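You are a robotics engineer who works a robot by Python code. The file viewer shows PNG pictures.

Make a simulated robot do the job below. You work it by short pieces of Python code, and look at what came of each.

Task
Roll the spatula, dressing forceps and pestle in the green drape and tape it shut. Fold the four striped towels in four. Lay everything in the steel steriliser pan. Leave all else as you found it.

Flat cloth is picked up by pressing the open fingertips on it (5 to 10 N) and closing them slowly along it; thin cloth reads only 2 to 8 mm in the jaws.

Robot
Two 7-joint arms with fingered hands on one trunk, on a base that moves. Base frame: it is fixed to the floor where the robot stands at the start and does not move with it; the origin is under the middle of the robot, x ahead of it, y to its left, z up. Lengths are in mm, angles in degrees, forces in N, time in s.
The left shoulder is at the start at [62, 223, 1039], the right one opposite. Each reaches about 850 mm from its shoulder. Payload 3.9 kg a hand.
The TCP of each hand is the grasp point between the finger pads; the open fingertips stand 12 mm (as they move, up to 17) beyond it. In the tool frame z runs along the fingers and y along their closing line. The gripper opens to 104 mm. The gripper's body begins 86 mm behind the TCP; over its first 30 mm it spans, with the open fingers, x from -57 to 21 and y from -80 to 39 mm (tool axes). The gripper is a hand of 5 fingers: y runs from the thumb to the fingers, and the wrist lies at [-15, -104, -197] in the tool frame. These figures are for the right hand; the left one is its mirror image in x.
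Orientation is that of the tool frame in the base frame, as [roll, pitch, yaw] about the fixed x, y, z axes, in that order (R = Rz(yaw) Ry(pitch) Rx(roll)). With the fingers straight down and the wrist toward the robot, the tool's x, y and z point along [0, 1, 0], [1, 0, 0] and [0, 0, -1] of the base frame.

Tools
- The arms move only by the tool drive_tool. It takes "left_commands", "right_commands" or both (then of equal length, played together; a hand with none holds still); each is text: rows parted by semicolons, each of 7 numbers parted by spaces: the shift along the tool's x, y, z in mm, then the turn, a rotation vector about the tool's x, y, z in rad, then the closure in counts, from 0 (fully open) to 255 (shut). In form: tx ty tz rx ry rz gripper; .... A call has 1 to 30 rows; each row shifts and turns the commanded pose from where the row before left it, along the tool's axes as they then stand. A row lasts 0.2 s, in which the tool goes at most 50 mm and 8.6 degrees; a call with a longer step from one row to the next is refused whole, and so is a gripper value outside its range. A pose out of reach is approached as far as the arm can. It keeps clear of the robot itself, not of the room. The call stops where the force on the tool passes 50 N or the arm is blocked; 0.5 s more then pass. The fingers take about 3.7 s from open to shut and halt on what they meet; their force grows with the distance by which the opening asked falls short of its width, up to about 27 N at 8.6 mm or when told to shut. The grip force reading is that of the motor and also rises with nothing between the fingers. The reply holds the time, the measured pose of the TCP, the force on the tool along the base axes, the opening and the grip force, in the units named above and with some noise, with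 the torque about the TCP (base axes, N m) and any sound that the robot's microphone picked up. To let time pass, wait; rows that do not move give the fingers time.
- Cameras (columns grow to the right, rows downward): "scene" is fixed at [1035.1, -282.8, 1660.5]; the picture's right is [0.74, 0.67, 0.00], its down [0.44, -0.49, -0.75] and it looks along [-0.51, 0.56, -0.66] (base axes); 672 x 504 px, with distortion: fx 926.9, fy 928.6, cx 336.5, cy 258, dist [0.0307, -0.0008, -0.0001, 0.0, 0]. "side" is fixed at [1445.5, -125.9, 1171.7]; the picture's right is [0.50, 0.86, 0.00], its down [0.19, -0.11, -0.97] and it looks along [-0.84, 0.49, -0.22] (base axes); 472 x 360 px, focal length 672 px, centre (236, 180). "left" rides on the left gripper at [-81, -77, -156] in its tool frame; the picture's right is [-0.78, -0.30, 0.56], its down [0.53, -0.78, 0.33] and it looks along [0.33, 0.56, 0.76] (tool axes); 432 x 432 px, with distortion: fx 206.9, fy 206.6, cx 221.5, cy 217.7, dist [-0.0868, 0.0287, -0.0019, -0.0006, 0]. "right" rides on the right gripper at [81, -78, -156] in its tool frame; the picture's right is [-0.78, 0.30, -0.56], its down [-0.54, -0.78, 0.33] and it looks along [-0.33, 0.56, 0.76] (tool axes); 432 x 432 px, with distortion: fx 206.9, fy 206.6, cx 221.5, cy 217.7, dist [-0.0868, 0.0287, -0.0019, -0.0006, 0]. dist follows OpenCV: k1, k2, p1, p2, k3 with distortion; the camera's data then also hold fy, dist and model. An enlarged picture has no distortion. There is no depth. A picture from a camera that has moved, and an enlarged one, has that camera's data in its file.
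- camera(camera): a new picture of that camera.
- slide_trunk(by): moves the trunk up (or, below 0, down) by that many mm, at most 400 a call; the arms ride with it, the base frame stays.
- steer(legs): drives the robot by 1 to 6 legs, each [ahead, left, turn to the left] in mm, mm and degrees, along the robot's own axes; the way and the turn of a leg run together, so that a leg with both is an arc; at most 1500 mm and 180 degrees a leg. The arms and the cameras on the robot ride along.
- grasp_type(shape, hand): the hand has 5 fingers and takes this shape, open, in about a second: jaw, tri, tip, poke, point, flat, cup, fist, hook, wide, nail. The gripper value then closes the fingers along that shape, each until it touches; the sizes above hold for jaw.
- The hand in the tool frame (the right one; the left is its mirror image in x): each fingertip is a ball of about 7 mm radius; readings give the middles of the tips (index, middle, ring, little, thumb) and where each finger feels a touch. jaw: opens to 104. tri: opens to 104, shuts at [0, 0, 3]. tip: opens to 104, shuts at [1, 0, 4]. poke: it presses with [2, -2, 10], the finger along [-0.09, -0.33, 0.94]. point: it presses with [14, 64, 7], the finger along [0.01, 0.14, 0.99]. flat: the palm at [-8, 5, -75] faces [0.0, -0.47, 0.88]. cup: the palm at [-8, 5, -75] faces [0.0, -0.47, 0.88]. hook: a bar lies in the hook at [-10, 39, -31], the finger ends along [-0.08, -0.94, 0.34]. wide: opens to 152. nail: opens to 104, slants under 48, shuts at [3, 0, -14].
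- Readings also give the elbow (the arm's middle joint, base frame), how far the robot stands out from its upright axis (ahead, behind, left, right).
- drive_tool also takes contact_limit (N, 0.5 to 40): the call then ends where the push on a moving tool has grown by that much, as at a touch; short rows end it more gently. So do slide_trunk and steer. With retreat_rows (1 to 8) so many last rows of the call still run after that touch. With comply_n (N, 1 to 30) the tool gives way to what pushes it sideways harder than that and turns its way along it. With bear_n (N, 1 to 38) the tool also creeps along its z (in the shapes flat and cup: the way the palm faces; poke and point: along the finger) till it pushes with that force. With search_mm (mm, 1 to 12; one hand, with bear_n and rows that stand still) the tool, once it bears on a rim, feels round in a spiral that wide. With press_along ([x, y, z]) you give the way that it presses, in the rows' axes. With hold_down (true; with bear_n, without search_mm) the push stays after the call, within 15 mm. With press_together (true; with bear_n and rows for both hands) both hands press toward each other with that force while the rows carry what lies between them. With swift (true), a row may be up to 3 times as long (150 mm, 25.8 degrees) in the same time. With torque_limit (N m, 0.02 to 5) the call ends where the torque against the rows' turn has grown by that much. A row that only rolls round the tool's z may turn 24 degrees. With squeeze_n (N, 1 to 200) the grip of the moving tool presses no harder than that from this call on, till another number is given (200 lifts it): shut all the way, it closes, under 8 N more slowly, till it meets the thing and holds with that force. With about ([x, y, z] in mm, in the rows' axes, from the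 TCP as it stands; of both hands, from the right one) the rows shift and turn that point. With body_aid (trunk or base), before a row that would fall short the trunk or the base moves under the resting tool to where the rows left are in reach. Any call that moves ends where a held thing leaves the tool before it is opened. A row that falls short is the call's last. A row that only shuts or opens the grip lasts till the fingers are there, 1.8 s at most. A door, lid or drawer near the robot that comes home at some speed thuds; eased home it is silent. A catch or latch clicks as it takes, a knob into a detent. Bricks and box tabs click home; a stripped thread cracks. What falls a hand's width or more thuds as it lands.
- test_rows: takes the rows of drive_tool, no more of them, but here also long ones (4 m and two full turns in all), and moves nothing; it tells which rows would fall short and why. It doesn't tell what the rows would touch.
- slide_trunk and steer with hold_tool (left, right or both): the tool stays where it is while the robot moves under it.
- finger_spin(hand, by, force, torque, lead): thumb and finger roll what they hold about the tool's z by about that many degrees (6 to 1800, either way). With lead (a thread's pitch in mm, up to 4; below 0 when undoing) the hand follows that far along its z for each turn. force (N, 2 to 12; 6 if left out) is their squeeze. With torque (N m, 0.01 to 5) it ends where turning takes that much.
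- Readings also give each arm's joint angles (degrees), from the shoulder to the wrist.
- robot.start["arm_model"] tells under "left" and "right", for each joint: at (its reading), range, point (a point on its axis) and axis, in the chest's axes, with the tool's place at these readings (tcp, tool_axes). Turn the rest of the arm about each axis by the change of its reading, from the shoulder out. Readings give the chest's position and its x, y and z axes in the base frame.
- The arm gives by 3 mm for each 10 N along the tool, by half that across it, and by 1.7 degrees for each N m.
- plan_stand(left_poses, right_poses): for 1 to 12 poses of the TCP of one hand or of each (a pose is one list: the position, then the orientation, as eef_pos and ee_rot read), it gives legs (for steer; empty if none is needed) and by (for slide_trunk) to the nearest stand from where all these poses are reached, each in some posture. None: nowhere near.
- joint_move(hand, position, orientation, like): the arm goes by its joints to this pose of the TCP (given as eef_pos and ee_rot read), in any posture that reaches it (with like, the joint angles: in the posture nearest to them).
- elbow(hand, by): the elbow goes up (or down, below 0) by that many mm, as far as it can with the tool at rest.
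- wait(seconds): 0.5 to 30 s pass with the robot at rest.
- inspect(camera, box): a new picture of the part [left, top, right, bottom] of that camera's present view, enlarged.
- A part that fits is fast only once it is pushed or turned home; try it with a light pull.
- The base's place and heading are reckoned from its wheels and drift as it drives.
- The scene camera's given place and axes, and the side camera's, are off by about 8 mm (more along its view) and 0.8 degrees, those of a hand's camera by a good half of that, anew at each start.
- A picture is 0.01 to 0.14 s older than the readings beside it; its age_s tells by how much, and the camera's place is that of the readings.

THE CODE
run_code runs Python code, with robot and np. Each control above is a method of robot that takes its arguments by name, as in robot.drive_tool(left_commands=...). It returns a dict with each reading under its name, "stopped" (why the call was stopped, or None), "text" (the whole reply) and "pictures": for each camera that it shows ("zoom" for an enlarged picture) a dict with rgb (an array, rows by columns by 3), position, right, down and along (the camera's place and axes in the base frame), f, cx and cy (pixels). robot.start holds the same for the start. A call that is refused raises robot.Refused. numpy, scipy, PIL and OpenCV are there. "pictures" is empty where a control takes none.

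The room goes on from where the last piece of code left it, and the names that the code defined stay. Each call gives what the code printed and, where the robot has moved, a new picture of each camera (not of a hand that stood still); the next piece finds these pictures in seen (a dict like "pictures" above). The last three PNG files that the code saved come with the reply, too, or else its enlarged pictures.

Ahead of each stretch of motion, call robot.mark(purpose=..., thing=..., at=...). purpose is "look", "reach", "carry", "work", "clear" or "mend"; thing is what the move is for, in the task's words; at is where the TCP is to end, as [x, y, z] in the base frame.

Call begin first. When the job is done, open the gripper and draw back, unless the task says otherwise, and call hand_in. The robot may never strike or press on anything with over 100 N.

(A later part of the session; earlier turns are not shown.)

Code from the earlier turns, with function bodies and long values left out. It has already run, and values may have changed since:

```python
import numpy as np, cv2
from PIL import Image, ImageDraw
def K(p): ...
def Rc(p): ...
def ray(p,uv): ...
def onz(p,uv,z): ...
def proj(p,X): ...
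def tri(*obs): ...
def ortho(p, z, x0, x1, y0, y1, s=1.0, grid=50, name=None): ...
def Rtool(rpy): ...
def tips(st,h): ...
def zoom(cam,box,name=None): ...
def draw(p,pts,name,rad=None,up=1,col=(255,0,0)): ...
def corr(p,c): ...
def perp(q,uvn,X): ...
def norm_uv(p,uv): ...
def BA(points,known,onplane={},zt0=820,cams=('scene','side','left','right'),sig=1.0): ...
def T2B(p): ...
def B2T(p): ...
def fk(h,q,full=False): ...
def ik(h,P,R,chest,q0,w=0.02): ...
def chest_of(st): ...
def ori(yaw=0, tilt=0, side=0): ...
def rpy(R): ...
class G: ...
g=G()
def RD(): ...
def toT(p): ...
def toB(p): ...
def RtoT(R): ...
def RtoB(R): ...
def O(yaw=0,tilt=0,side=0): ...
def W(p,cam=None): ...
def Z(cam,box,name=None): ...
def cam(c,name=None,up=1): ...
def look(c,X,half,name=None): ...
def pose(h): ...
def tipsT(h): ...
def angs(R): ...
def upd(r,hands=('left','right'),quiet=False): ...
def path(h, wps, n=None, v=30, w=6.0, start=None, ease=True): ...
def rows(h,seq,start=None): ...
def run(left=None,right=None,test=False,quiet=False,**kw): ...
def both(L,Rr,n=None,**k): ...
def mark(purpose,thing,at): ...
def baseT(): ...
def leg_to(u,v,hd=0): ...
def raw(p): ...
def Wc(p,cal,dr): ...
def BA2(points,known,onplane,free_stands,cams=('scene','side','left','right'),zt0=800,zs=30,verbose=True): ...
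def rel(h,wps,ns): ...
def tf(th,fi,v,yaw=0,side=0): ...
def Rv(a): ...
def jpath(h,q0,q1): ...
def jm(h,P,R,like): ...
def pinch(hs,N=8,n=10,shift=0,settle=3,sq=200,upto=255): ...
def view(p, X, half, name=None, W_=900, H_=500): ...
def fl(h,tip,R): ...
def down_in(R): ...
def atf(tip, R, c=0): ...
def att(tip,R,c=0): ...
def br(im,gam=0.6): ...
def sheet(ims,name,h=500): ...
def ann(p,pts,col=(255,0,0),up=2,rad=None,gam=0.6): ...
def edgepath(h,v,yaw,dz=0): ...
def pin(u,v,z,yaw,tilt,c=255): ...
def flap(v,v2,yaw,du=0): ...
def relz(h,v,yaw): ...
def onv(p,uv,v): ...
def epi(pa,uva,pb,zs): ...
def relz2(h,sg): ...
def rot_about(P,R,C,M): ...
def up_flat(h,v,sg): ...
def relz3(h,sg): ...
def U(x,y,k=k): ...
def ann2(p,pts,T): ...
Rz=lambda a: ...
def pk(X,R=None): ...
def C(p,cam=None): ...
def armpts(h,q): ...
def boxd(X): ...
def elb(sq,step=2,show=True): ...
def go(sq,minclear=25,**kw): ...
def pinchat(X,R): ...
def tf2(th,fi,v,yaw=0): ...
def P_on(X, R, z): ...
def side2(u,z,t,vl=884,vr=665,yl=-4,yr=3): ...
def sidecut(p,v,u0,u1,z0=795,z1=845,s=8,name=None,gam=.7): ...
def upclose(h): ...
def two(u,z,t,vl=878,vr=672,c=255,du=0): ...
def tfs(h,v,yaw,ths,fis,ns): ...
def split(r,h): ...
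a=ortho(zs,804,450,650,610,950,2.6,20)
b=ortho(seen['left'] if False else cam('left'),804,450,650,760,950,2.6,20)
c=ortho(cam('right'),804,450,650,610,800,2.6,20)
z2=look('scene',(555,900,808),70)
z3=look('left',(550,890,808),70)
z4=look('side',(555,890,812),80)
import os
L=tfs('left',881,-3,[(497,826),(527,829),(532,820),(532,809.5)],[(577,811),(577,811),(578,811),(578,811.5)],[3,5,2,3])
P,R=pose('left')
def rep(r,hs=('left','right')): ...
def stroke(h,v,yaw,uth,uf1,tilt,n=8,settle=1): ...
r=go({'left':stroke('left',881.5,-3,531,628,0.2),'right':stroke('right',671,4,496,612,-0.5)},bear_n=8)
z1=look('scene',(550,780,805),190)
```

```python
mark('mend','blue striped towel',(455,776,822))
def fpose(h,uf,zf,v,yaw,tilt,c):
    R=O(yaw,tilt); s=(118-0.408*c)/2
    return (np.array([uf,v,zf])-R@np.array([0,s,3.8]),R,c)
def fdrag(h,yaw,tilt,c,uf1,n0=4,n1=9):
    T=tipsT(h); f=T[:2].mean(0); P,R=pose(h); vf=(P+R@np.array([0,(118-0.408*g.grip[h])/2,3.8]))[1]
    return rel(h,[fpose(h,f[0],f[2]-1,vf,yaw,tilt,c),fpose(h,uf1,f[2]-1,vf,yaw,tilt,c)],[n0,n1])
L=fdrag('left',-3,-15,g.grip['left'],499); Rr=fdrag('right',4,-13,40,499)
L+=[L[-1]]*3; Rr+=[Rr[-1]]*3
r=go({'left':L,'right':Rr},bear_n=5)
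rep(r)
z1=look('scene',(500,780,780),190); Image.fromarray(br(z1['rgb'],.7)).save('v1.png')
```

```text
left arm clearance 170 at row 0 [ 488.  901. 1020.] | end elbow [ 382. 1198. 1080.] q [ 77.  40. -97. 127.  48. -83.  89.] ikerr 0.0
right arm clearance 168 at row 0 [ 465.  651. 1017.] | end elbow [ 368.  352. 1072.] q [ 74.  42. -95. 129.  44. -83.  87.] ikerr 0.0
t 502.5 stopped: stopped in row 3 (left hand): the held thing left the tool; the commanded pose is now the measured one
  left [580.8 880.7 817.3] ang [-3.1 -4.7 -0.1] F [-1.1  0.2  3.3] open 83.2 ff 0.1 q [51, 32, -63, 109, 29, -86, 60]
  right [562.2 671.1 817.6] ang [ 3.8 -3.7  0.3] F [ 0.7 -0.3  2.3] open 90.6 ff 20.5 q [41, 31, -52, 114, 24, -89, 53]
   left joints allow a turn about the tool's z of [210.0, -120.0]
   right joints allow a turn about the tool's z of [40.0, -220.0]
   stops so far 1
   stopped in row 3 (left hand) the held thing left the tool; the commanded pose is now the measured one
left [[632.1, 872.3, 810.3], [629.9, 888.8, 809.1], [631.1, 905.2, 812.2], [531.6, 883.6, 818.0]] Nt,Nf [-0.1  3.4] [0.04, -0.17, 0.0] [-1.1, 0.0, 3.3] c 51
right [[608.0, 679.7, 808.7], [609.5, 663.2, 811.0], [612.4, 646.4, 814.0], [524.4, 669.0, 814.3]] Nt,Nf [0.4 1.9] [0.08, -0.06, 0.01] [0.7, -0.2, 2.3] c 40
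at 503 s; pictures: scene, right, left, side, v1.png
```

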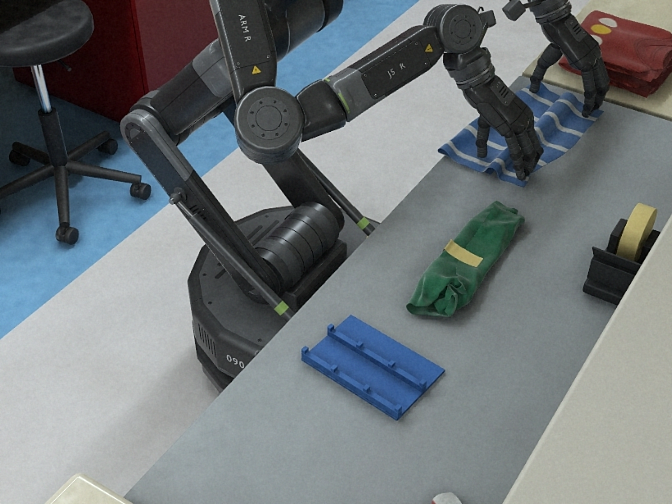

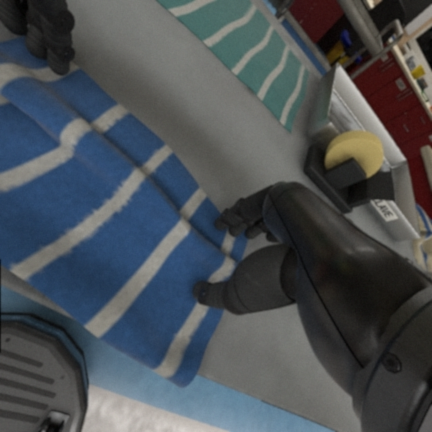

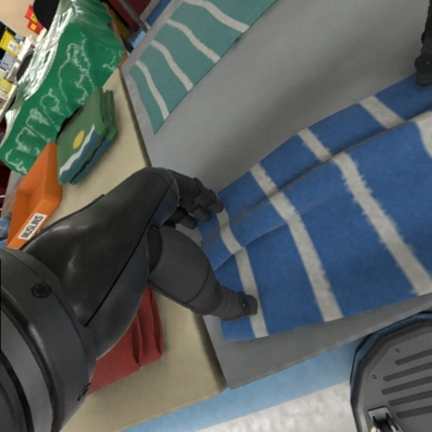

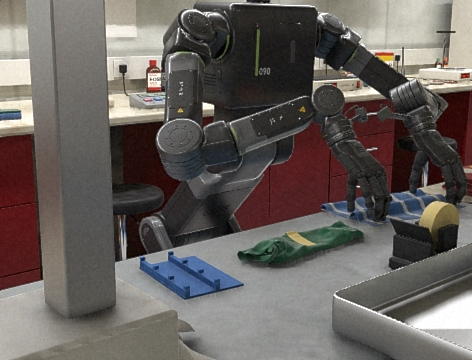

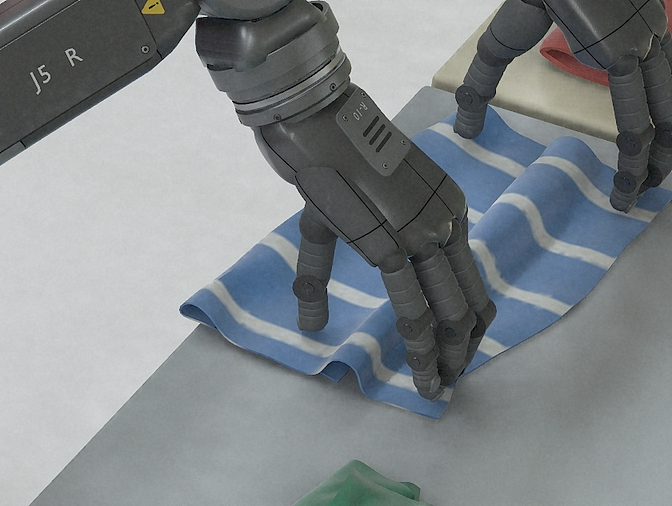

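```python
def fdrag(h,yaw,tilt,c,uf1,n0=3,n1=9,dz=-0.5):
    T=tipsT(h); f=T[:2].mean(0); P,R=pose(h); fl_=R.T@(f-P); fl_[0]=0
    f=P+R@fl_; R1=O(yaw,tilt)
    P0=f+[0,0,dz]-R1@fl_; P1=P0+[uf1-f[0],0,0]
    return rel(h,[(P0,R1,c),(P1,R1,c)],[n0,n1])
L=fdrag('left',-3,-14,g.grip['left'],500); Rr=fdrag('right',4,-14,g.grip['right'],499)
L+=[L[-1]]*3; Rr+=[Rr[-1]]*3
r=go({'left':L,'right':Rr},bear_n=5)
rep(r)
z1=look('scene',(500,780,780),190); Image.fromarray(br(z1['rgb'],.7)).save('v1.png')
```

```text
left arm clearance 179 at row 0 [ 506.  900. 1029.] | end elbow [ 383. 1199. 1079.] q [ 77.  40. -97. 128.  46. -84.  90.] ikerr 0.0
right arm clearance 179 at row 0 [ 485.  650. 1029.] | end elbow [ 372.  353. 1076.] q [ 76.  42. -96. 128.  46. -83.  86.] ikerr 0.0
t 506.2 stopped: None
  left [451.3 880.5 824.3] ang [ -3.1 -13.7  -0.2] F [0.3 0.1 4.9] open 82.5 ff 0.0 q [45, 35, -63, 129, 34, -101, 69]
  right [454.3 671.2 825.1] ang [  3.8 -13.5   0.1] F [ 1.4 -0.2  4.9] open 86.8 ff 0.0 q [36, 33, -52, 129, 30, -104, 59]
   left_mean force [-0.21, 0.12, 2.18]
   right_mean force [1.13, -0.25, 4.03]
   left joints allow a turn about the tool's z of [240.0, -90.0]
   right joints allow a turn about the tool's z of [90.0, -240.0]
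   stops so far 1
left [[497.2, 871.5, 808.4], [498.5, 888.7, 808.6], [500.1, 905.2, 811.6], [402.1, 883.0, 834.0]] Nt,Nf [-1.2  3.4] [0.06, -0.21, 0.0] [0.3, 0.1, 4.9] c 51
right [[501.8, 680.6, 809.3], [503.4, 663.0, 809.0], [507.1, 646.3, 812.7], [402.7, 667.3, 833.3]] Nt,Nf [-0.2  4.2] [0.11, -0.19, 0.05] [1.4, 0.0, 4.9] c 40
at 507 s; pictures: scene, right, left, side, v1.png
```

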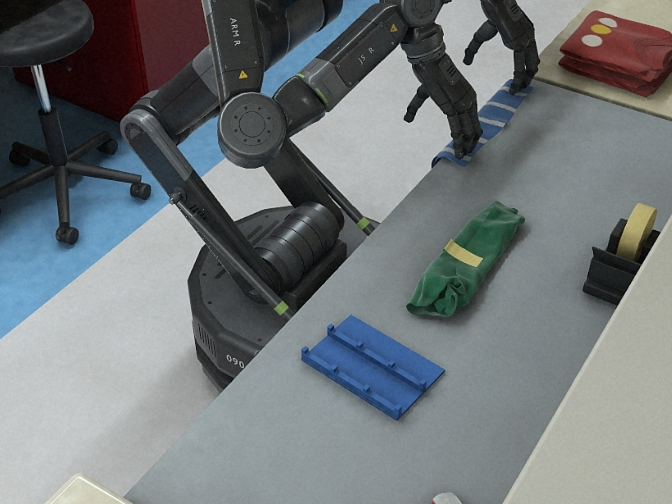

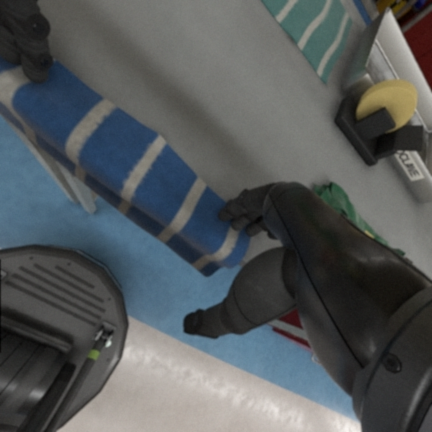

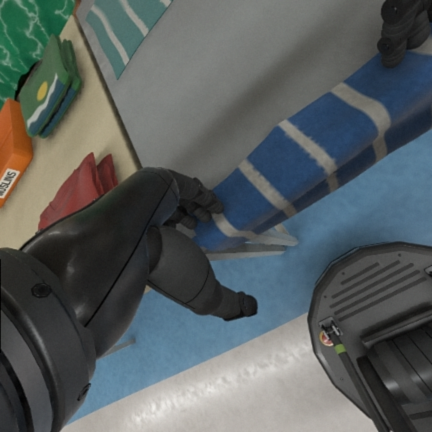

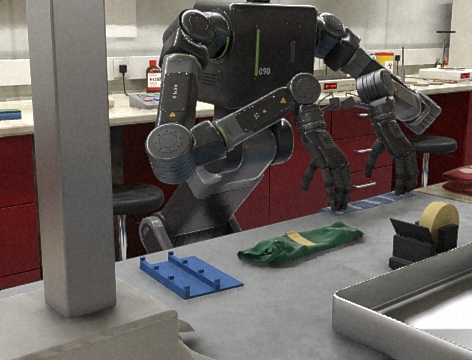

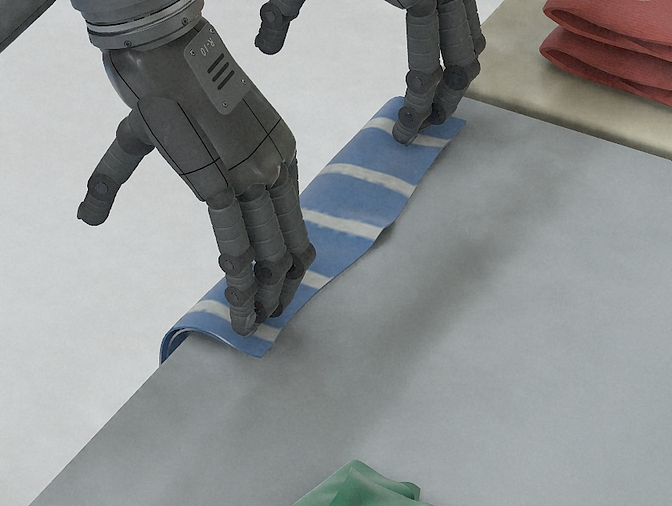

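```python
z1=look('scene',(485,645,795),50); z2=look('right',(475,700,770),110); z3=look('left',(475,850,770),110); z4=look('side',(500,700,805),120)
Image.fromarray(np.hstack([br(z1['rgb'],.6),br(cv2.resize(z4['rgb'],(672,z1['rgb'].shape[0])),.6)])).save('v1.png')
Image.fromarray(np.hstack([cv2.resize(br(z['rgb'],.6),(700,700)) for z in (z3,z2)])).save('v2.png')
```

```text
at 507 s; pictures: v1.png, v2.png
```

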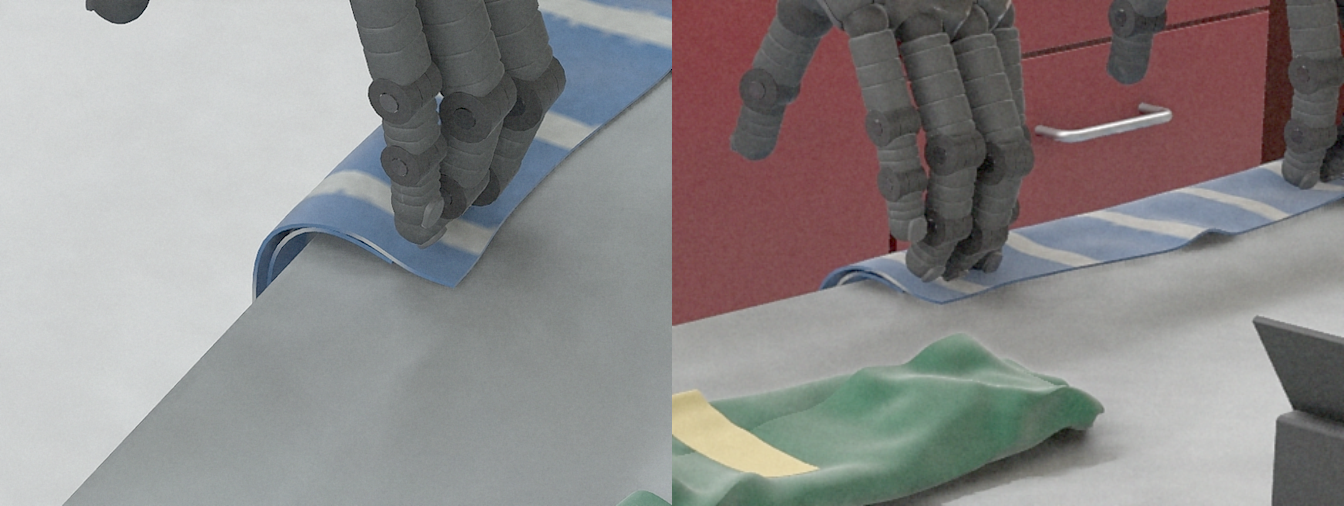

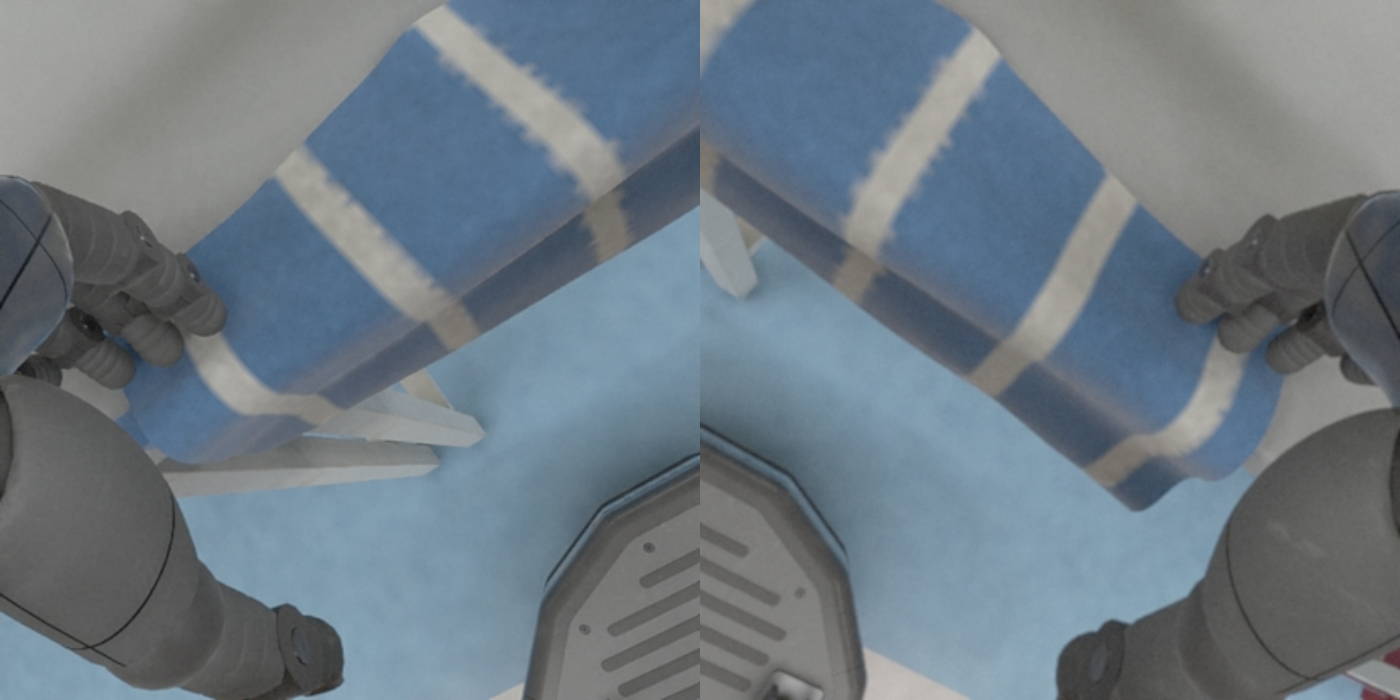

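```python
z1=look('scene',(500,640,805),38)
im1=sidecut(z1,639,460,540,785,825,16,gam=.6)
z2=look('scene',(500,900,805),55)
Image.fromarray(im1).save('v1.png')
pl=cam('left'); pr=cam('right')
def ucut(p,u,v0,v1,z0,z1,s=3,gam=.6):
    vs=v1-(np.arange(int((v1-v0)*s))+.5)/s; zs=z1-(np.arange(int((z1-z0)*s))+.5)/s
    VV,ZZ=np.meshgrid(vs,zs); X=np.stack([np.full_like(VV,u),VV,ZZ],-1).reshape(-1,3)
    uv=proj(p,X).astype(np.float32); im=br(cv2.remap(p['rgb'],uv[:,0].reshape(VV.shape),uv[:,1].reshape(VV.shape),cv2.INTER_CUBIC),gam).copy()
    ov=im.copy()
    for v in range(int(np.ceil(v0/20)*20),int(v1),20): cv2.line(ov,(int((v1-v)*s),0),(int((v1-v)*s),im.shape[0]),(255,255,0),1)
    for z in range(int(np.ceil(z0/20)*20),int(z1),20): cv2.line(ov,(0,int((z1-z)*s)),(im.shape[1],int((z1-z)*s)),(255,255,0),1)
    im=cv2.addWeighted(ov,.25,im,.75,0)
    for v in range(int(np.ceil(v0/20)*20),int(v1),20): cv2.putText(im,str(v),(int((v1-v)*s)+1,12),0,.4,(255,255,0),1,cv2.LINE_AA)
    for z in range(int(np.ceil(z0/20)*20),int(z1),20): cv2.putText(im,str(z),(1,int((z1-z)*s)-2),0,.4,(255,255,0),1,cv2.LINE_AA)
    return im
Image.fromarray(br(z2['rgb'],.6)).save('v2.png')
z5=look('right',(475,880,790),70); z6=look('left',(475,660,770),80)
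Image.fromarray(np.hstack([cv2.resize(br(z['rgb'],.6),(600,600)) for z in (z5,z6)])).save('v3.png')
print(pl['position'],pr['position'])
```

```text
[406.1 807.2 992.5] [414.4 746.3 989.8]
at 507 s; pictures: v1.png, v2.png, v3.png
```

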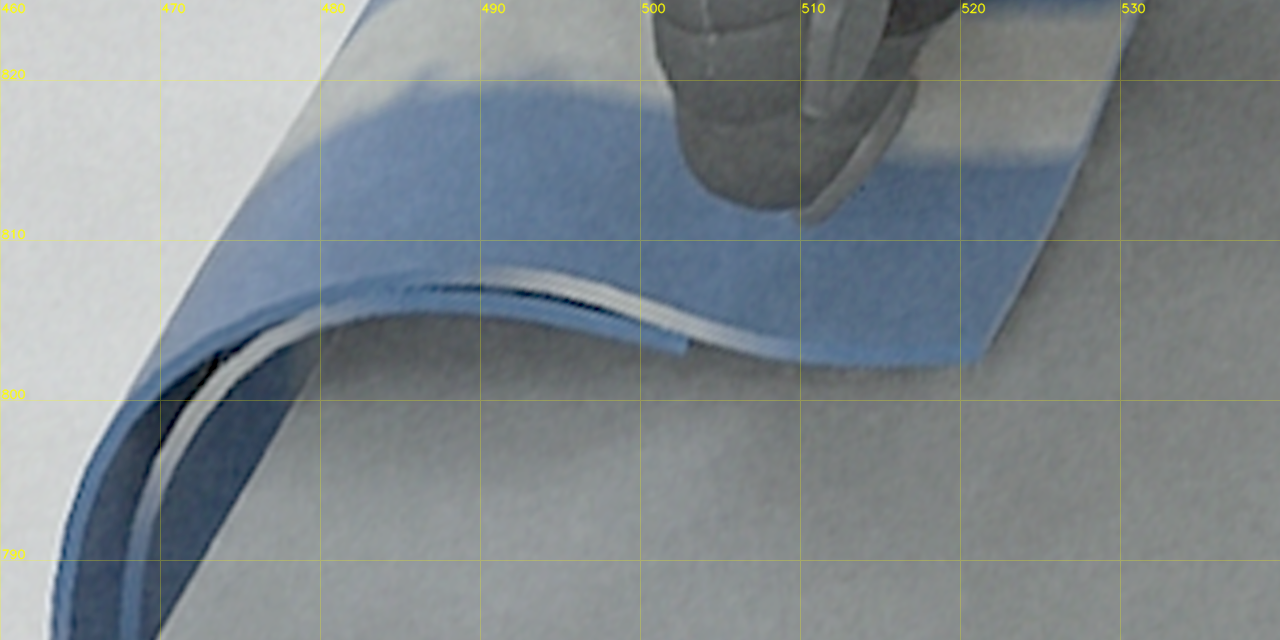

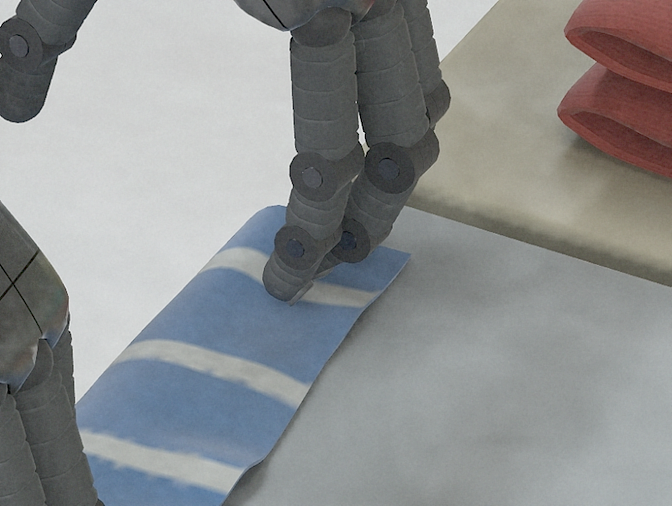

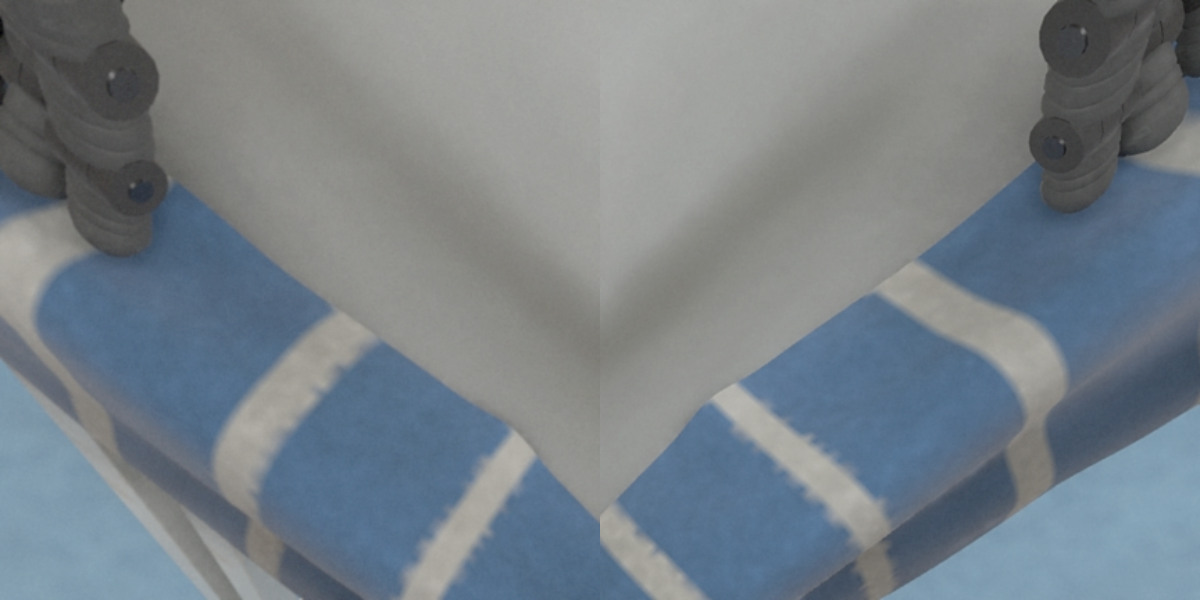

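```python
mark('mend','blue striped towel',(500,776,824))
L=[(*pose('left'),g.grip['left'])]*3+fdrag('left',-3,-11,g.grip['left'],543,1,8); Rr=[(*pose('right'),g.grip['right'])]*3+fdrag('right',4,-11,g.grip['right'],545,1,8)
L+=[L[-1]]*2; Rr+=[Rr[-1]]*2
r=go({'left':L,'right':Rr},bear_n=7)
rep(r)
z1=look('scene',(520,640,805),55)
Image.fromarray(sidecut(z1,639,460,580,785,825,12,gam=.6)).save('v1.png')
z2=look('scene',(520,780,805),170); Image.fromarray(br(z2['rgb'],.7)).save('v2.png')
```

```text
left arm clearance 190 at row 12 [ 432.  899. 1035.] | end elbow [ 381. 1196. 1069.] q [ 74.  39. -93. 122.  44. -81.  84.] ikerr 0.0
right arm clearance 191 at row 13 [ 433.  652. 1036.] | end elbow [ 371.  356. 1067.] q [ 73.  41. -92. 122.  44. -81.  81.] ikerr 0.0
t 510.6 stopped: None
  left [494.  880.6 821.8] ang [ -3.  -10.4   0.2] F [-2.  -0.2  9.4] open 82.9 ff 0.0 q [47, 34, -62, 122, 32, -97, 66]
  right [494.4 670.7 822.6] ang [  4.1 -10.4  -0.4] F [-1.7 -0.5  9.8] open 87.6 ff 0.0 q [38, 32, -52, 123, 28, -99, 56]
   left_mean force [-2.0, -0.39, 9.4]
   right_mean force [-1.79, -0.83, 10.21]
   left joints allow a turn about the tool's z of [230.0, -100.0]
   right joints allow a turn about the tool's z of [100.0, -230.0]
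   stops so far 1
left [[540.8, 871.5, 808.5], [542.0, 888.8, 808.8], [543.5, 905.2, 812.0], [444.4, 883.0, 828.7]] Nt,Nf [0.9 8.5] [0.17, -0.34, 0.03] [-1.9, -0.5, 9.4] c 51
right [[542.7, 680.3, 809.3], [545.2, 663.2, 809.6], [548.0, 646.0, 813.2], [442.5, 666.4, 828.0]] Nt,Nf [1.  9.3] [0.04, -0.41, 0.0] [-1.6, -0.8, 9.8] c 40
at 511 s; pictures: scene, right, left, side, v1.png, v2.png
```

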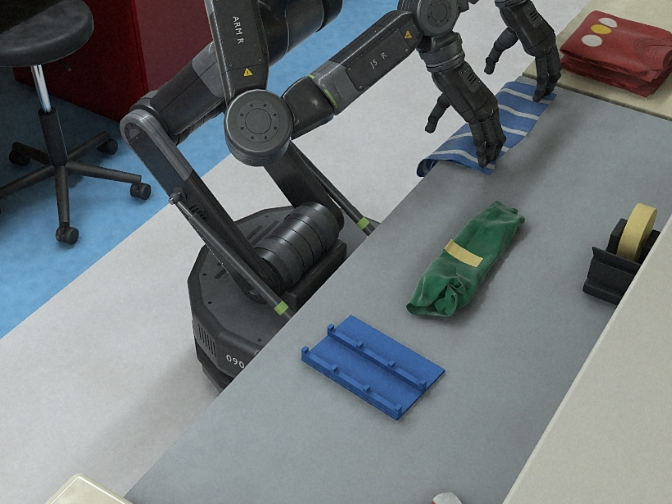

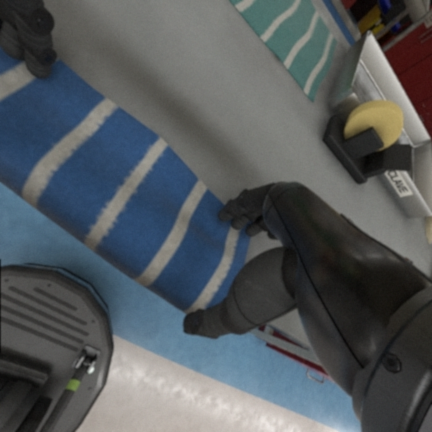

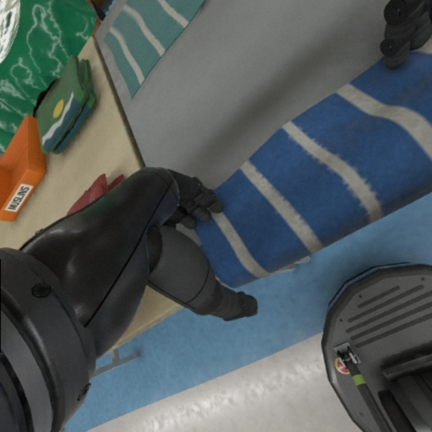

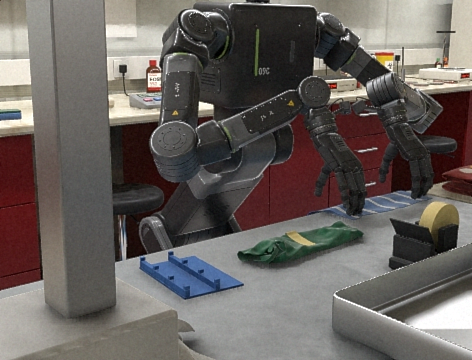

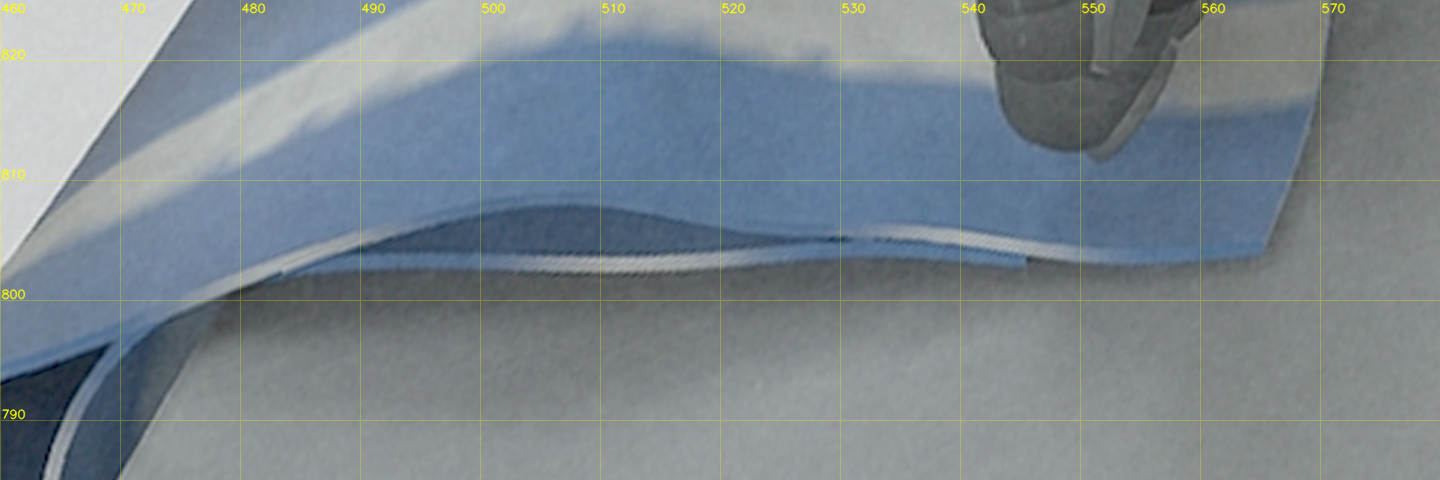

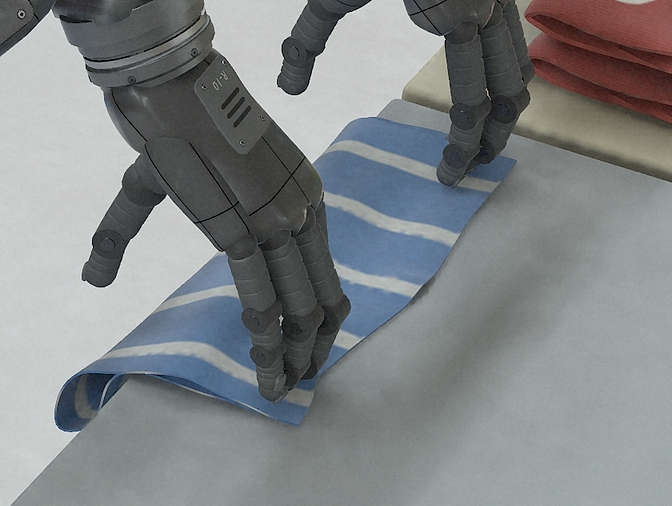

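```python
mark('work','blue striped towel',(610,776,812))
def fd2(h,yaw,uf1,tilt1,c1):
    T=tipsT(h); f=T[:2].mean(0); P,R=pose(h); fl_=R.T@(f-P); fl_[0]=0; f=P+R@fl_
    Ra=O(yaw,-11); Pa=np.array([uf1,f[1],f[2]])-Ra@fl_
    f2=fl_.copy(); f2[1]+=0.204*(g.grip[h]-c1); Rb=O(yaw,tilt1); Pb=np.array([uf1,f[1],f[2]])-Rb@f2
    return rel(h,[(Pa,Ra,g.grip[h]),(Pb,Rb,c1)],[10,6])
L=fd2('left',-3,662,1.0,28); Rr=fd2('right',4,662,1.0,28)
L+=[L[-1]]*3; Rr+=[Rr[-1]]*3
r=go({'left':L,'right':Rr},bear_n=7)
rep(r)
z1=look('scene',(605,640,805),80)
Image.fromarray(sidecut(z1,639,520,700,790,835,8,gam=.6)).save('v1.png')
z2=look('scene',(610,780,805),180); Image.fromarray(br(z2['rgb'],.7)).save('v2.png')
```

```text
left arm clearance 158 at row 16 [ 501.  902. 1008.] | end elbow [ 372. 1175. 1019.] q [ 63.  35. -79. 105.  29. -75.  70.] ikerr 0.0
right arm clearance 158 at row 18 [ 502.  648. 1008.] | end elbow [ 363.  379. 1017.] q [ 62.  36. -78. 105.  30. -73.  67.] ikerr 0.0
t 514.9 stopped: None
  left [610.6 881.  812.9] ang [-2.8  0.1  0. ] F [ 1.  -0.6  7.3] open 92.7 ff 0.0 q [49, 30, -61, 105, 24, -82, 58]
  right [611.1 671.  812.9] ang [4.1 0.4 0.2] F [1.8 0.2 5.6] open 91.8 ff 0.0 q [42, 28, -51, 105, 21, -82, 48]
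   left_mean force [1.24, -0.42, 6.29]
   right_mean force [1.19, 0.3, 4.62]
   left joints allow a turn about the tool's z of [200.0, -50.0]
   right joints allow a turn about the tool's z of [70.0, -200.0]
   stops so far 1
left [[663.7, 872.2, 809.3], [665.5, 889.9, 809.1], [665.7, 906.4, 812.5], [556.7, 883.6, 810.7]] Nt,Nf [4.3 2. ] [0.07, 0.13, 0.01] [1.1, -0.4, 7.3] c 28
right [[663.4, 681.1, 809.1], [666.7, 664.2, 809.7], [666.4, 646.3, 813.0], [557.3, 667.3, 809.2]] Nt,Nf [0.5 4.2] [0.02, -0.2, 0.01] [1.7, 0.5, 5.6] c 28
at 515 s; pictures: scene, right, left, side, v1.png, v2.png
```

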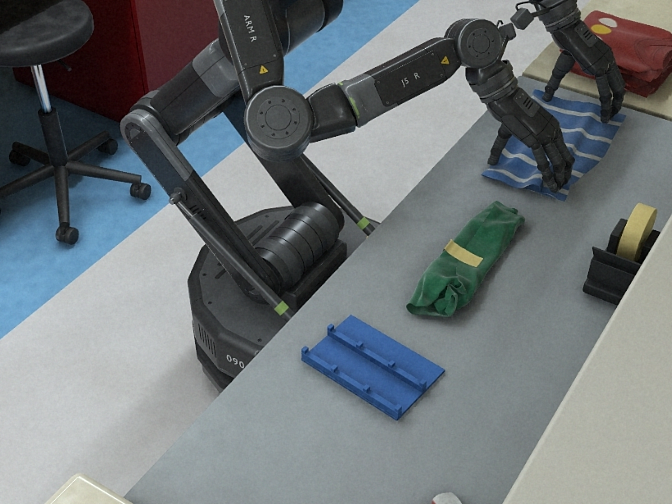

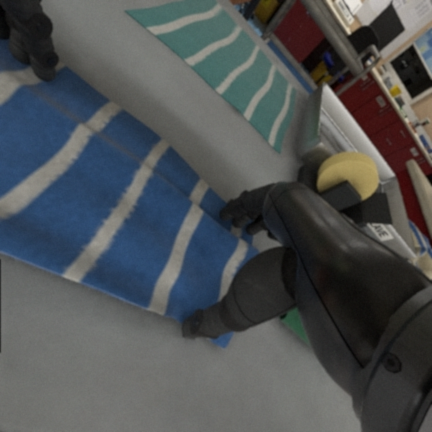

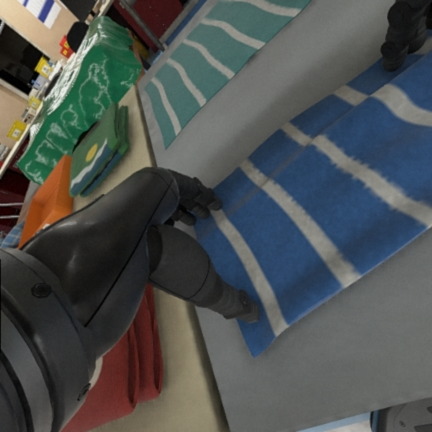

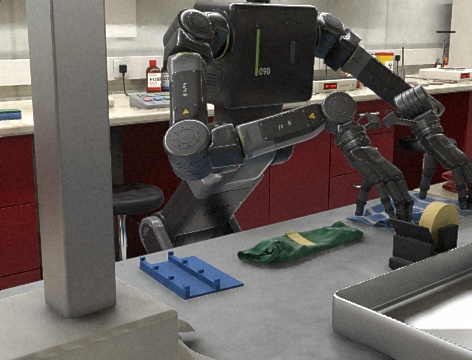

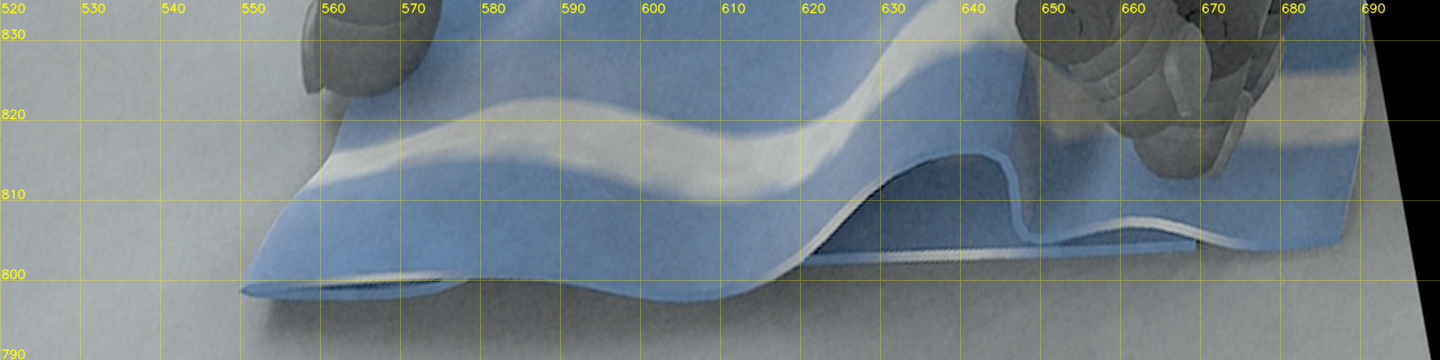

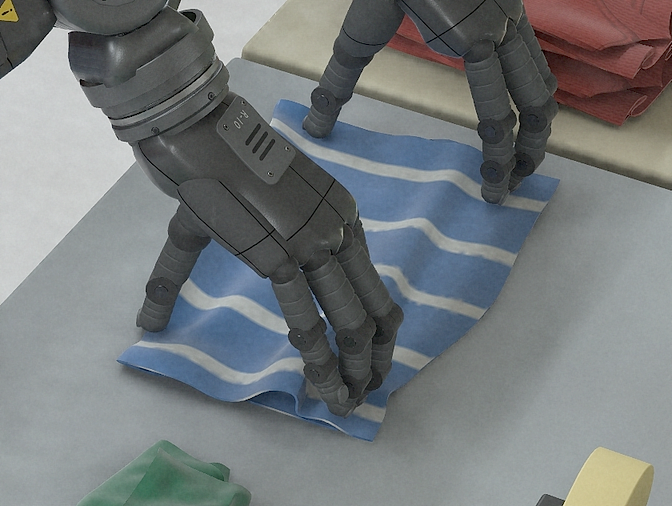

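```python
mark('reach','blue striped towel',(606,778,840))
Pl,Rl=pose('left'); Pr,Rq=pose('right')
L=rel('left',[(Pl+[0,0,22],Rl,28),[(Pl+[-30,15,75],O(-5,3),40),((500,945,925),O(-8,8),60)]],[3,16])
Rr=rel('right',[(Pr+[0,0,22],Rq,28),[((608,700,868),O(35,1),70),((606,778,842),O(90,0.8),130)]],[3,16])
r=go({'left':L,'right':Rr})
z2=look('scene',(610,780,805),190)
Image.fromarray(br(ortho(z2,804,510,720,600,950,3,20),.7)).save('v1.png')
Image.fromarray(br(ortho(cam('right'),804,510,720,600,950,3,20),.7)).save('v2.png')
Image.fromarray(br(ortho(cam('left'),804,510,720,600,950,3,20),.7)).save('v3.png')
print(tipsT('right').round(1))
```

```text
left arm clearance 167 at row 0 [ 507.  901. 1017.] | end elbow [ 308. 1274. 1098.] q [ 74.  59. -82. 141.  34. -80.  76.] ikerr 0.0
right arm clearance 163 at row 0 [ 457.  558. 1011.] | end elbow [ 411.  453. 1026.] q [ 67.  22. -69.  77.  90. -66. -45.] ikerr 0.0
t 519.4 stopped: None
  left [499.6 945.2 921.1] ang [-8.1  7.8 -0.1] F [ 0.2 -0.2  0.4] open 80.5 ff 0.1 q [46, 52, -51, 141, 30, -90, 61]
  right [606.  778.1 837.9] ang [89.8  0.6  0.8] F [ 0.5 -0.2 -0.1] open 50.8 ff 0.0 q [59, 18, -54, 76, 79, -76, -46]
   left joints allow a turn about the tool's z of [250.0, -30.0]
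   right joints allow a turn about the tool's z of [130.0, -70.0]
   stops so far 1
[[600.1 810.6 834.2]
 [617.  810.3 834.9]
 [633.  811.5 837.7]
 [647.8 812.2 849.7]
 [606.3 745.4 834.6]]
at 519 s; pictures: scene, right, left, side, v1.png, v2.png, v3.png
```

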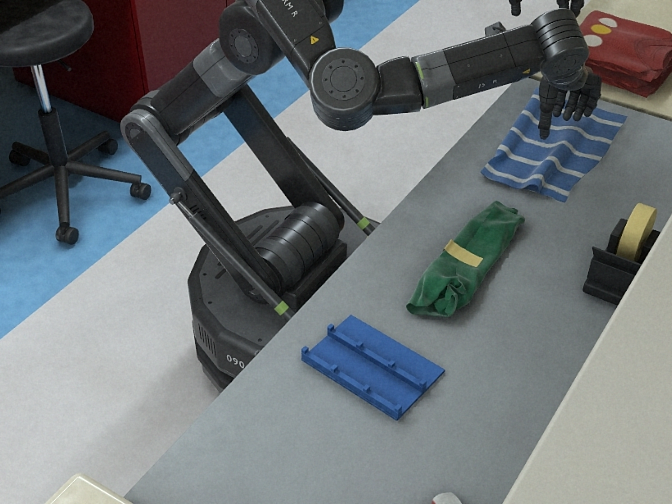

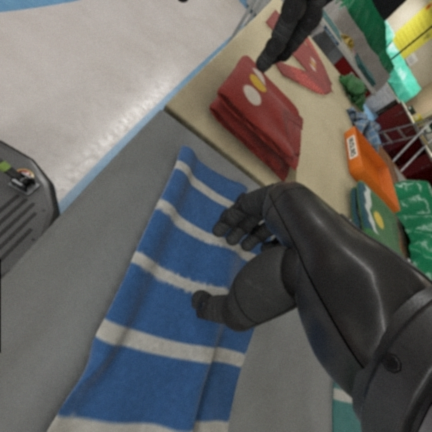

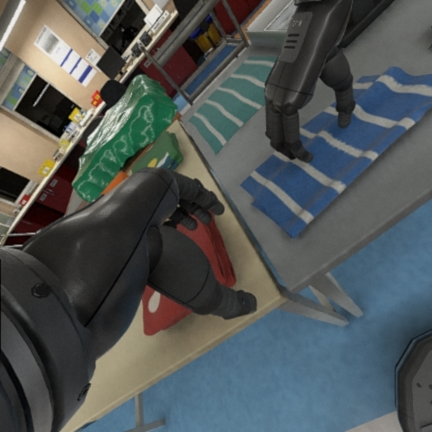

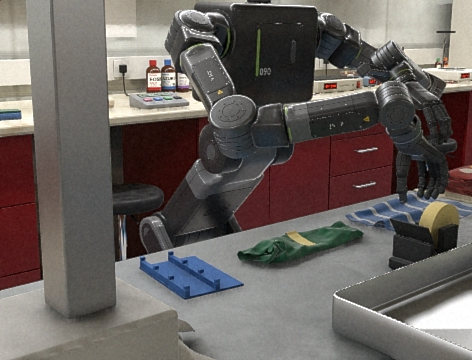

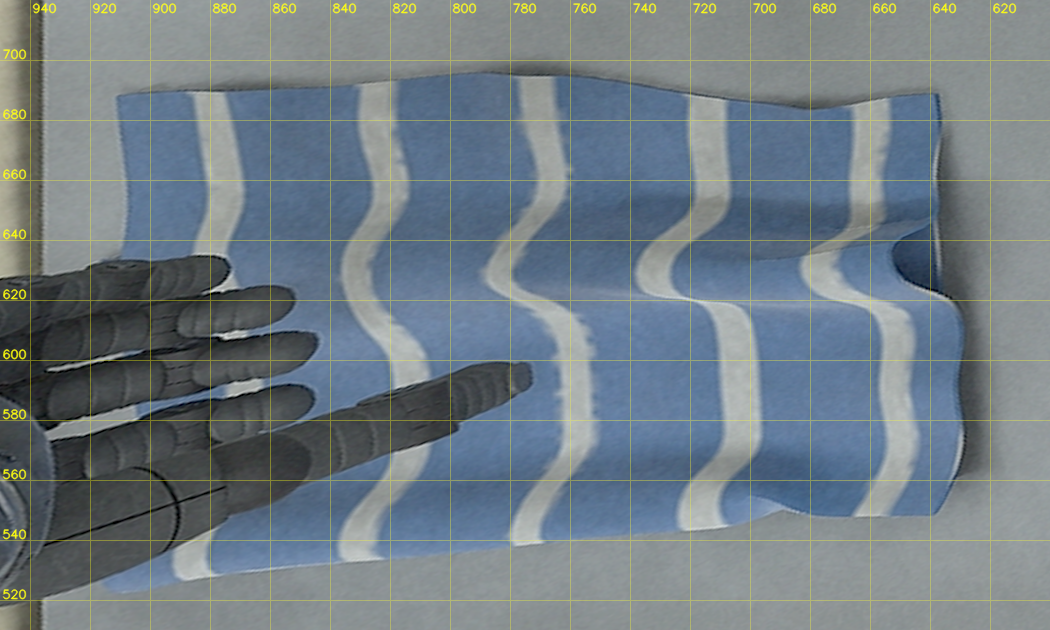

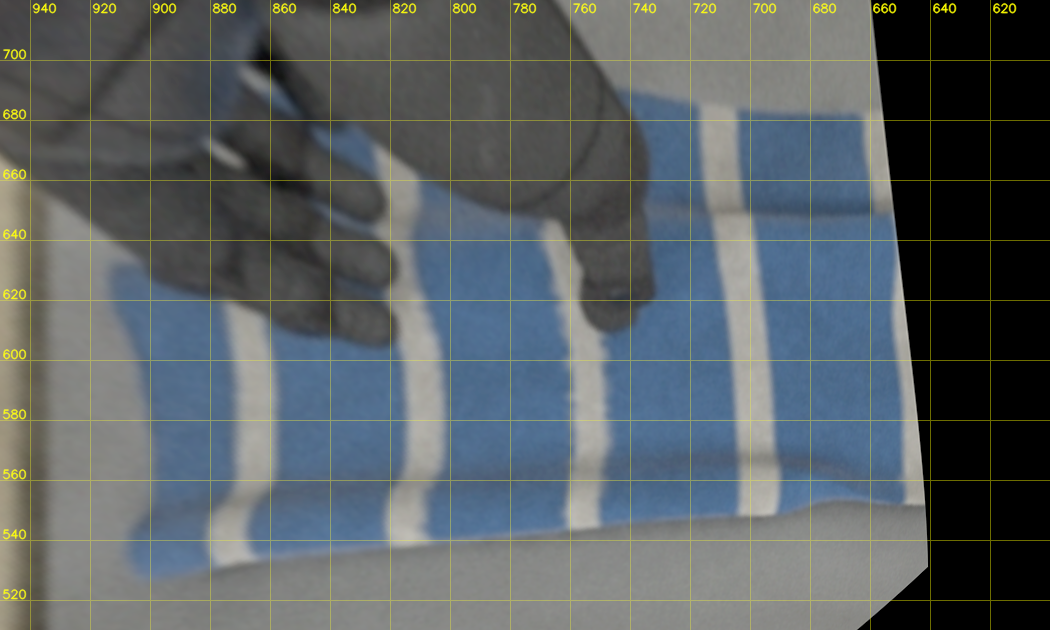

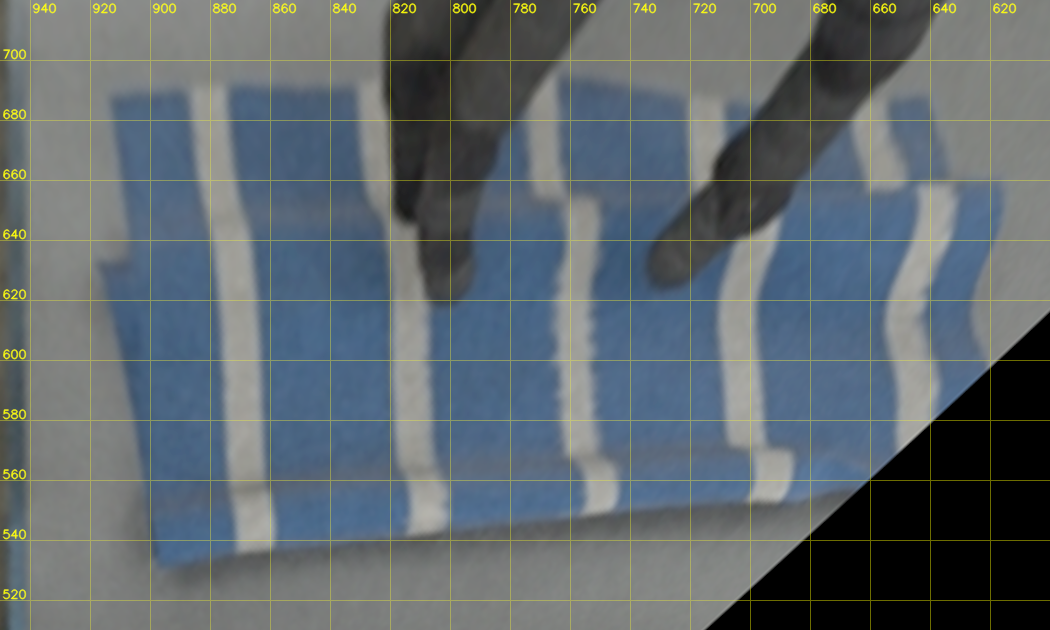

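```python
mark('mend','blue striped towel',(627,879,812))
Pr,Rq=pose('right')
Rr=rel('right',[[((606,700,862),O(88,1),130),((606,600,885),O(80,1),130)]],[13])+[]
w=tf((580,809.5),(675,809),879,-3)
L=rel('left',[[((570,915,900),O(-5,4),58),(w[0]+[0,0,32],w[1],w[2])],(w[0]+[0,0,3],w[1],w[2])],[13,5])
Rr+=[Rr[-1]]*5
r=go({'left':L,'right':Rr})
P,R=pose('left'); r=run(left=[(P,O(-3,0),g.grip['left'])]*5,bear_n=8)
rep(r,('left',))
z2=look('scene',(610,850,805),120); Image.fromarray(br(z2['rgb'],.7)).save('v2.png')
```

```text
left arm clearance 163 at row 17 [ 525.  899. 1013.] | end elbow [ 385. 1168. 1027.] q [ 66.  33. -80. 101.  33. -73.  68.] ikerr 0.0
right arm clearance 170 at row 0 [ 410.  450. 1025.] | end elbow [ 345.  333. 1055.] q [ 66.  47. -63.  87.  99. -69. -48.] ikerr 0.0
t 523.4 stopped: None
  left [627.1 878.4 815.5] ang [-3.3 -0.   0.2] F [-0.3 -0.1  0.7] open 81.8 ff 0.0 q [51, 29, -60, 102, 24, -81, 55]
  right [606.5 599.1 884. ] ang [80.4  1.3 -0. ] F [ 0.4 -0.1  0. ] open 50.8 ff 0.0 q [55, 41, -44, 87, 89, -80, -48]
   left joints allow a turn about the tool's z of [160.0, -140.0]
   right joints allow a turn about the tool's z of [200.0, -130.0]
   stops so far 1
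t 524.8 stopped: None
  left [628.5 877.8 812.7] ang [-2.7  0.2  0. ] F [-0.6  0.7  8. ] open 81.2 ff 0.0 q [50, 28, -60, 101, 24, -80, 56]
   left_mean force [-0.41, 0.27, 6.66]
   right_mean force [0.47, 0.07, 0.02]
   left joints allow a turn about the tool's z of [160.0, -60.0]
   stops so far 1
left [[675.5, 869.5, 809.3], [677.3, 885.9, 808.9], [677.6, 903.6, 812.3], [578.8, 880.6, 809.7]] Nt,Nf [1.4 5.3] [0.13, -0.17, 0.07] [-0.7, 0.6, 8.0] c 56
at 525 s; pictures: scene, right, left, side, v2.png
```

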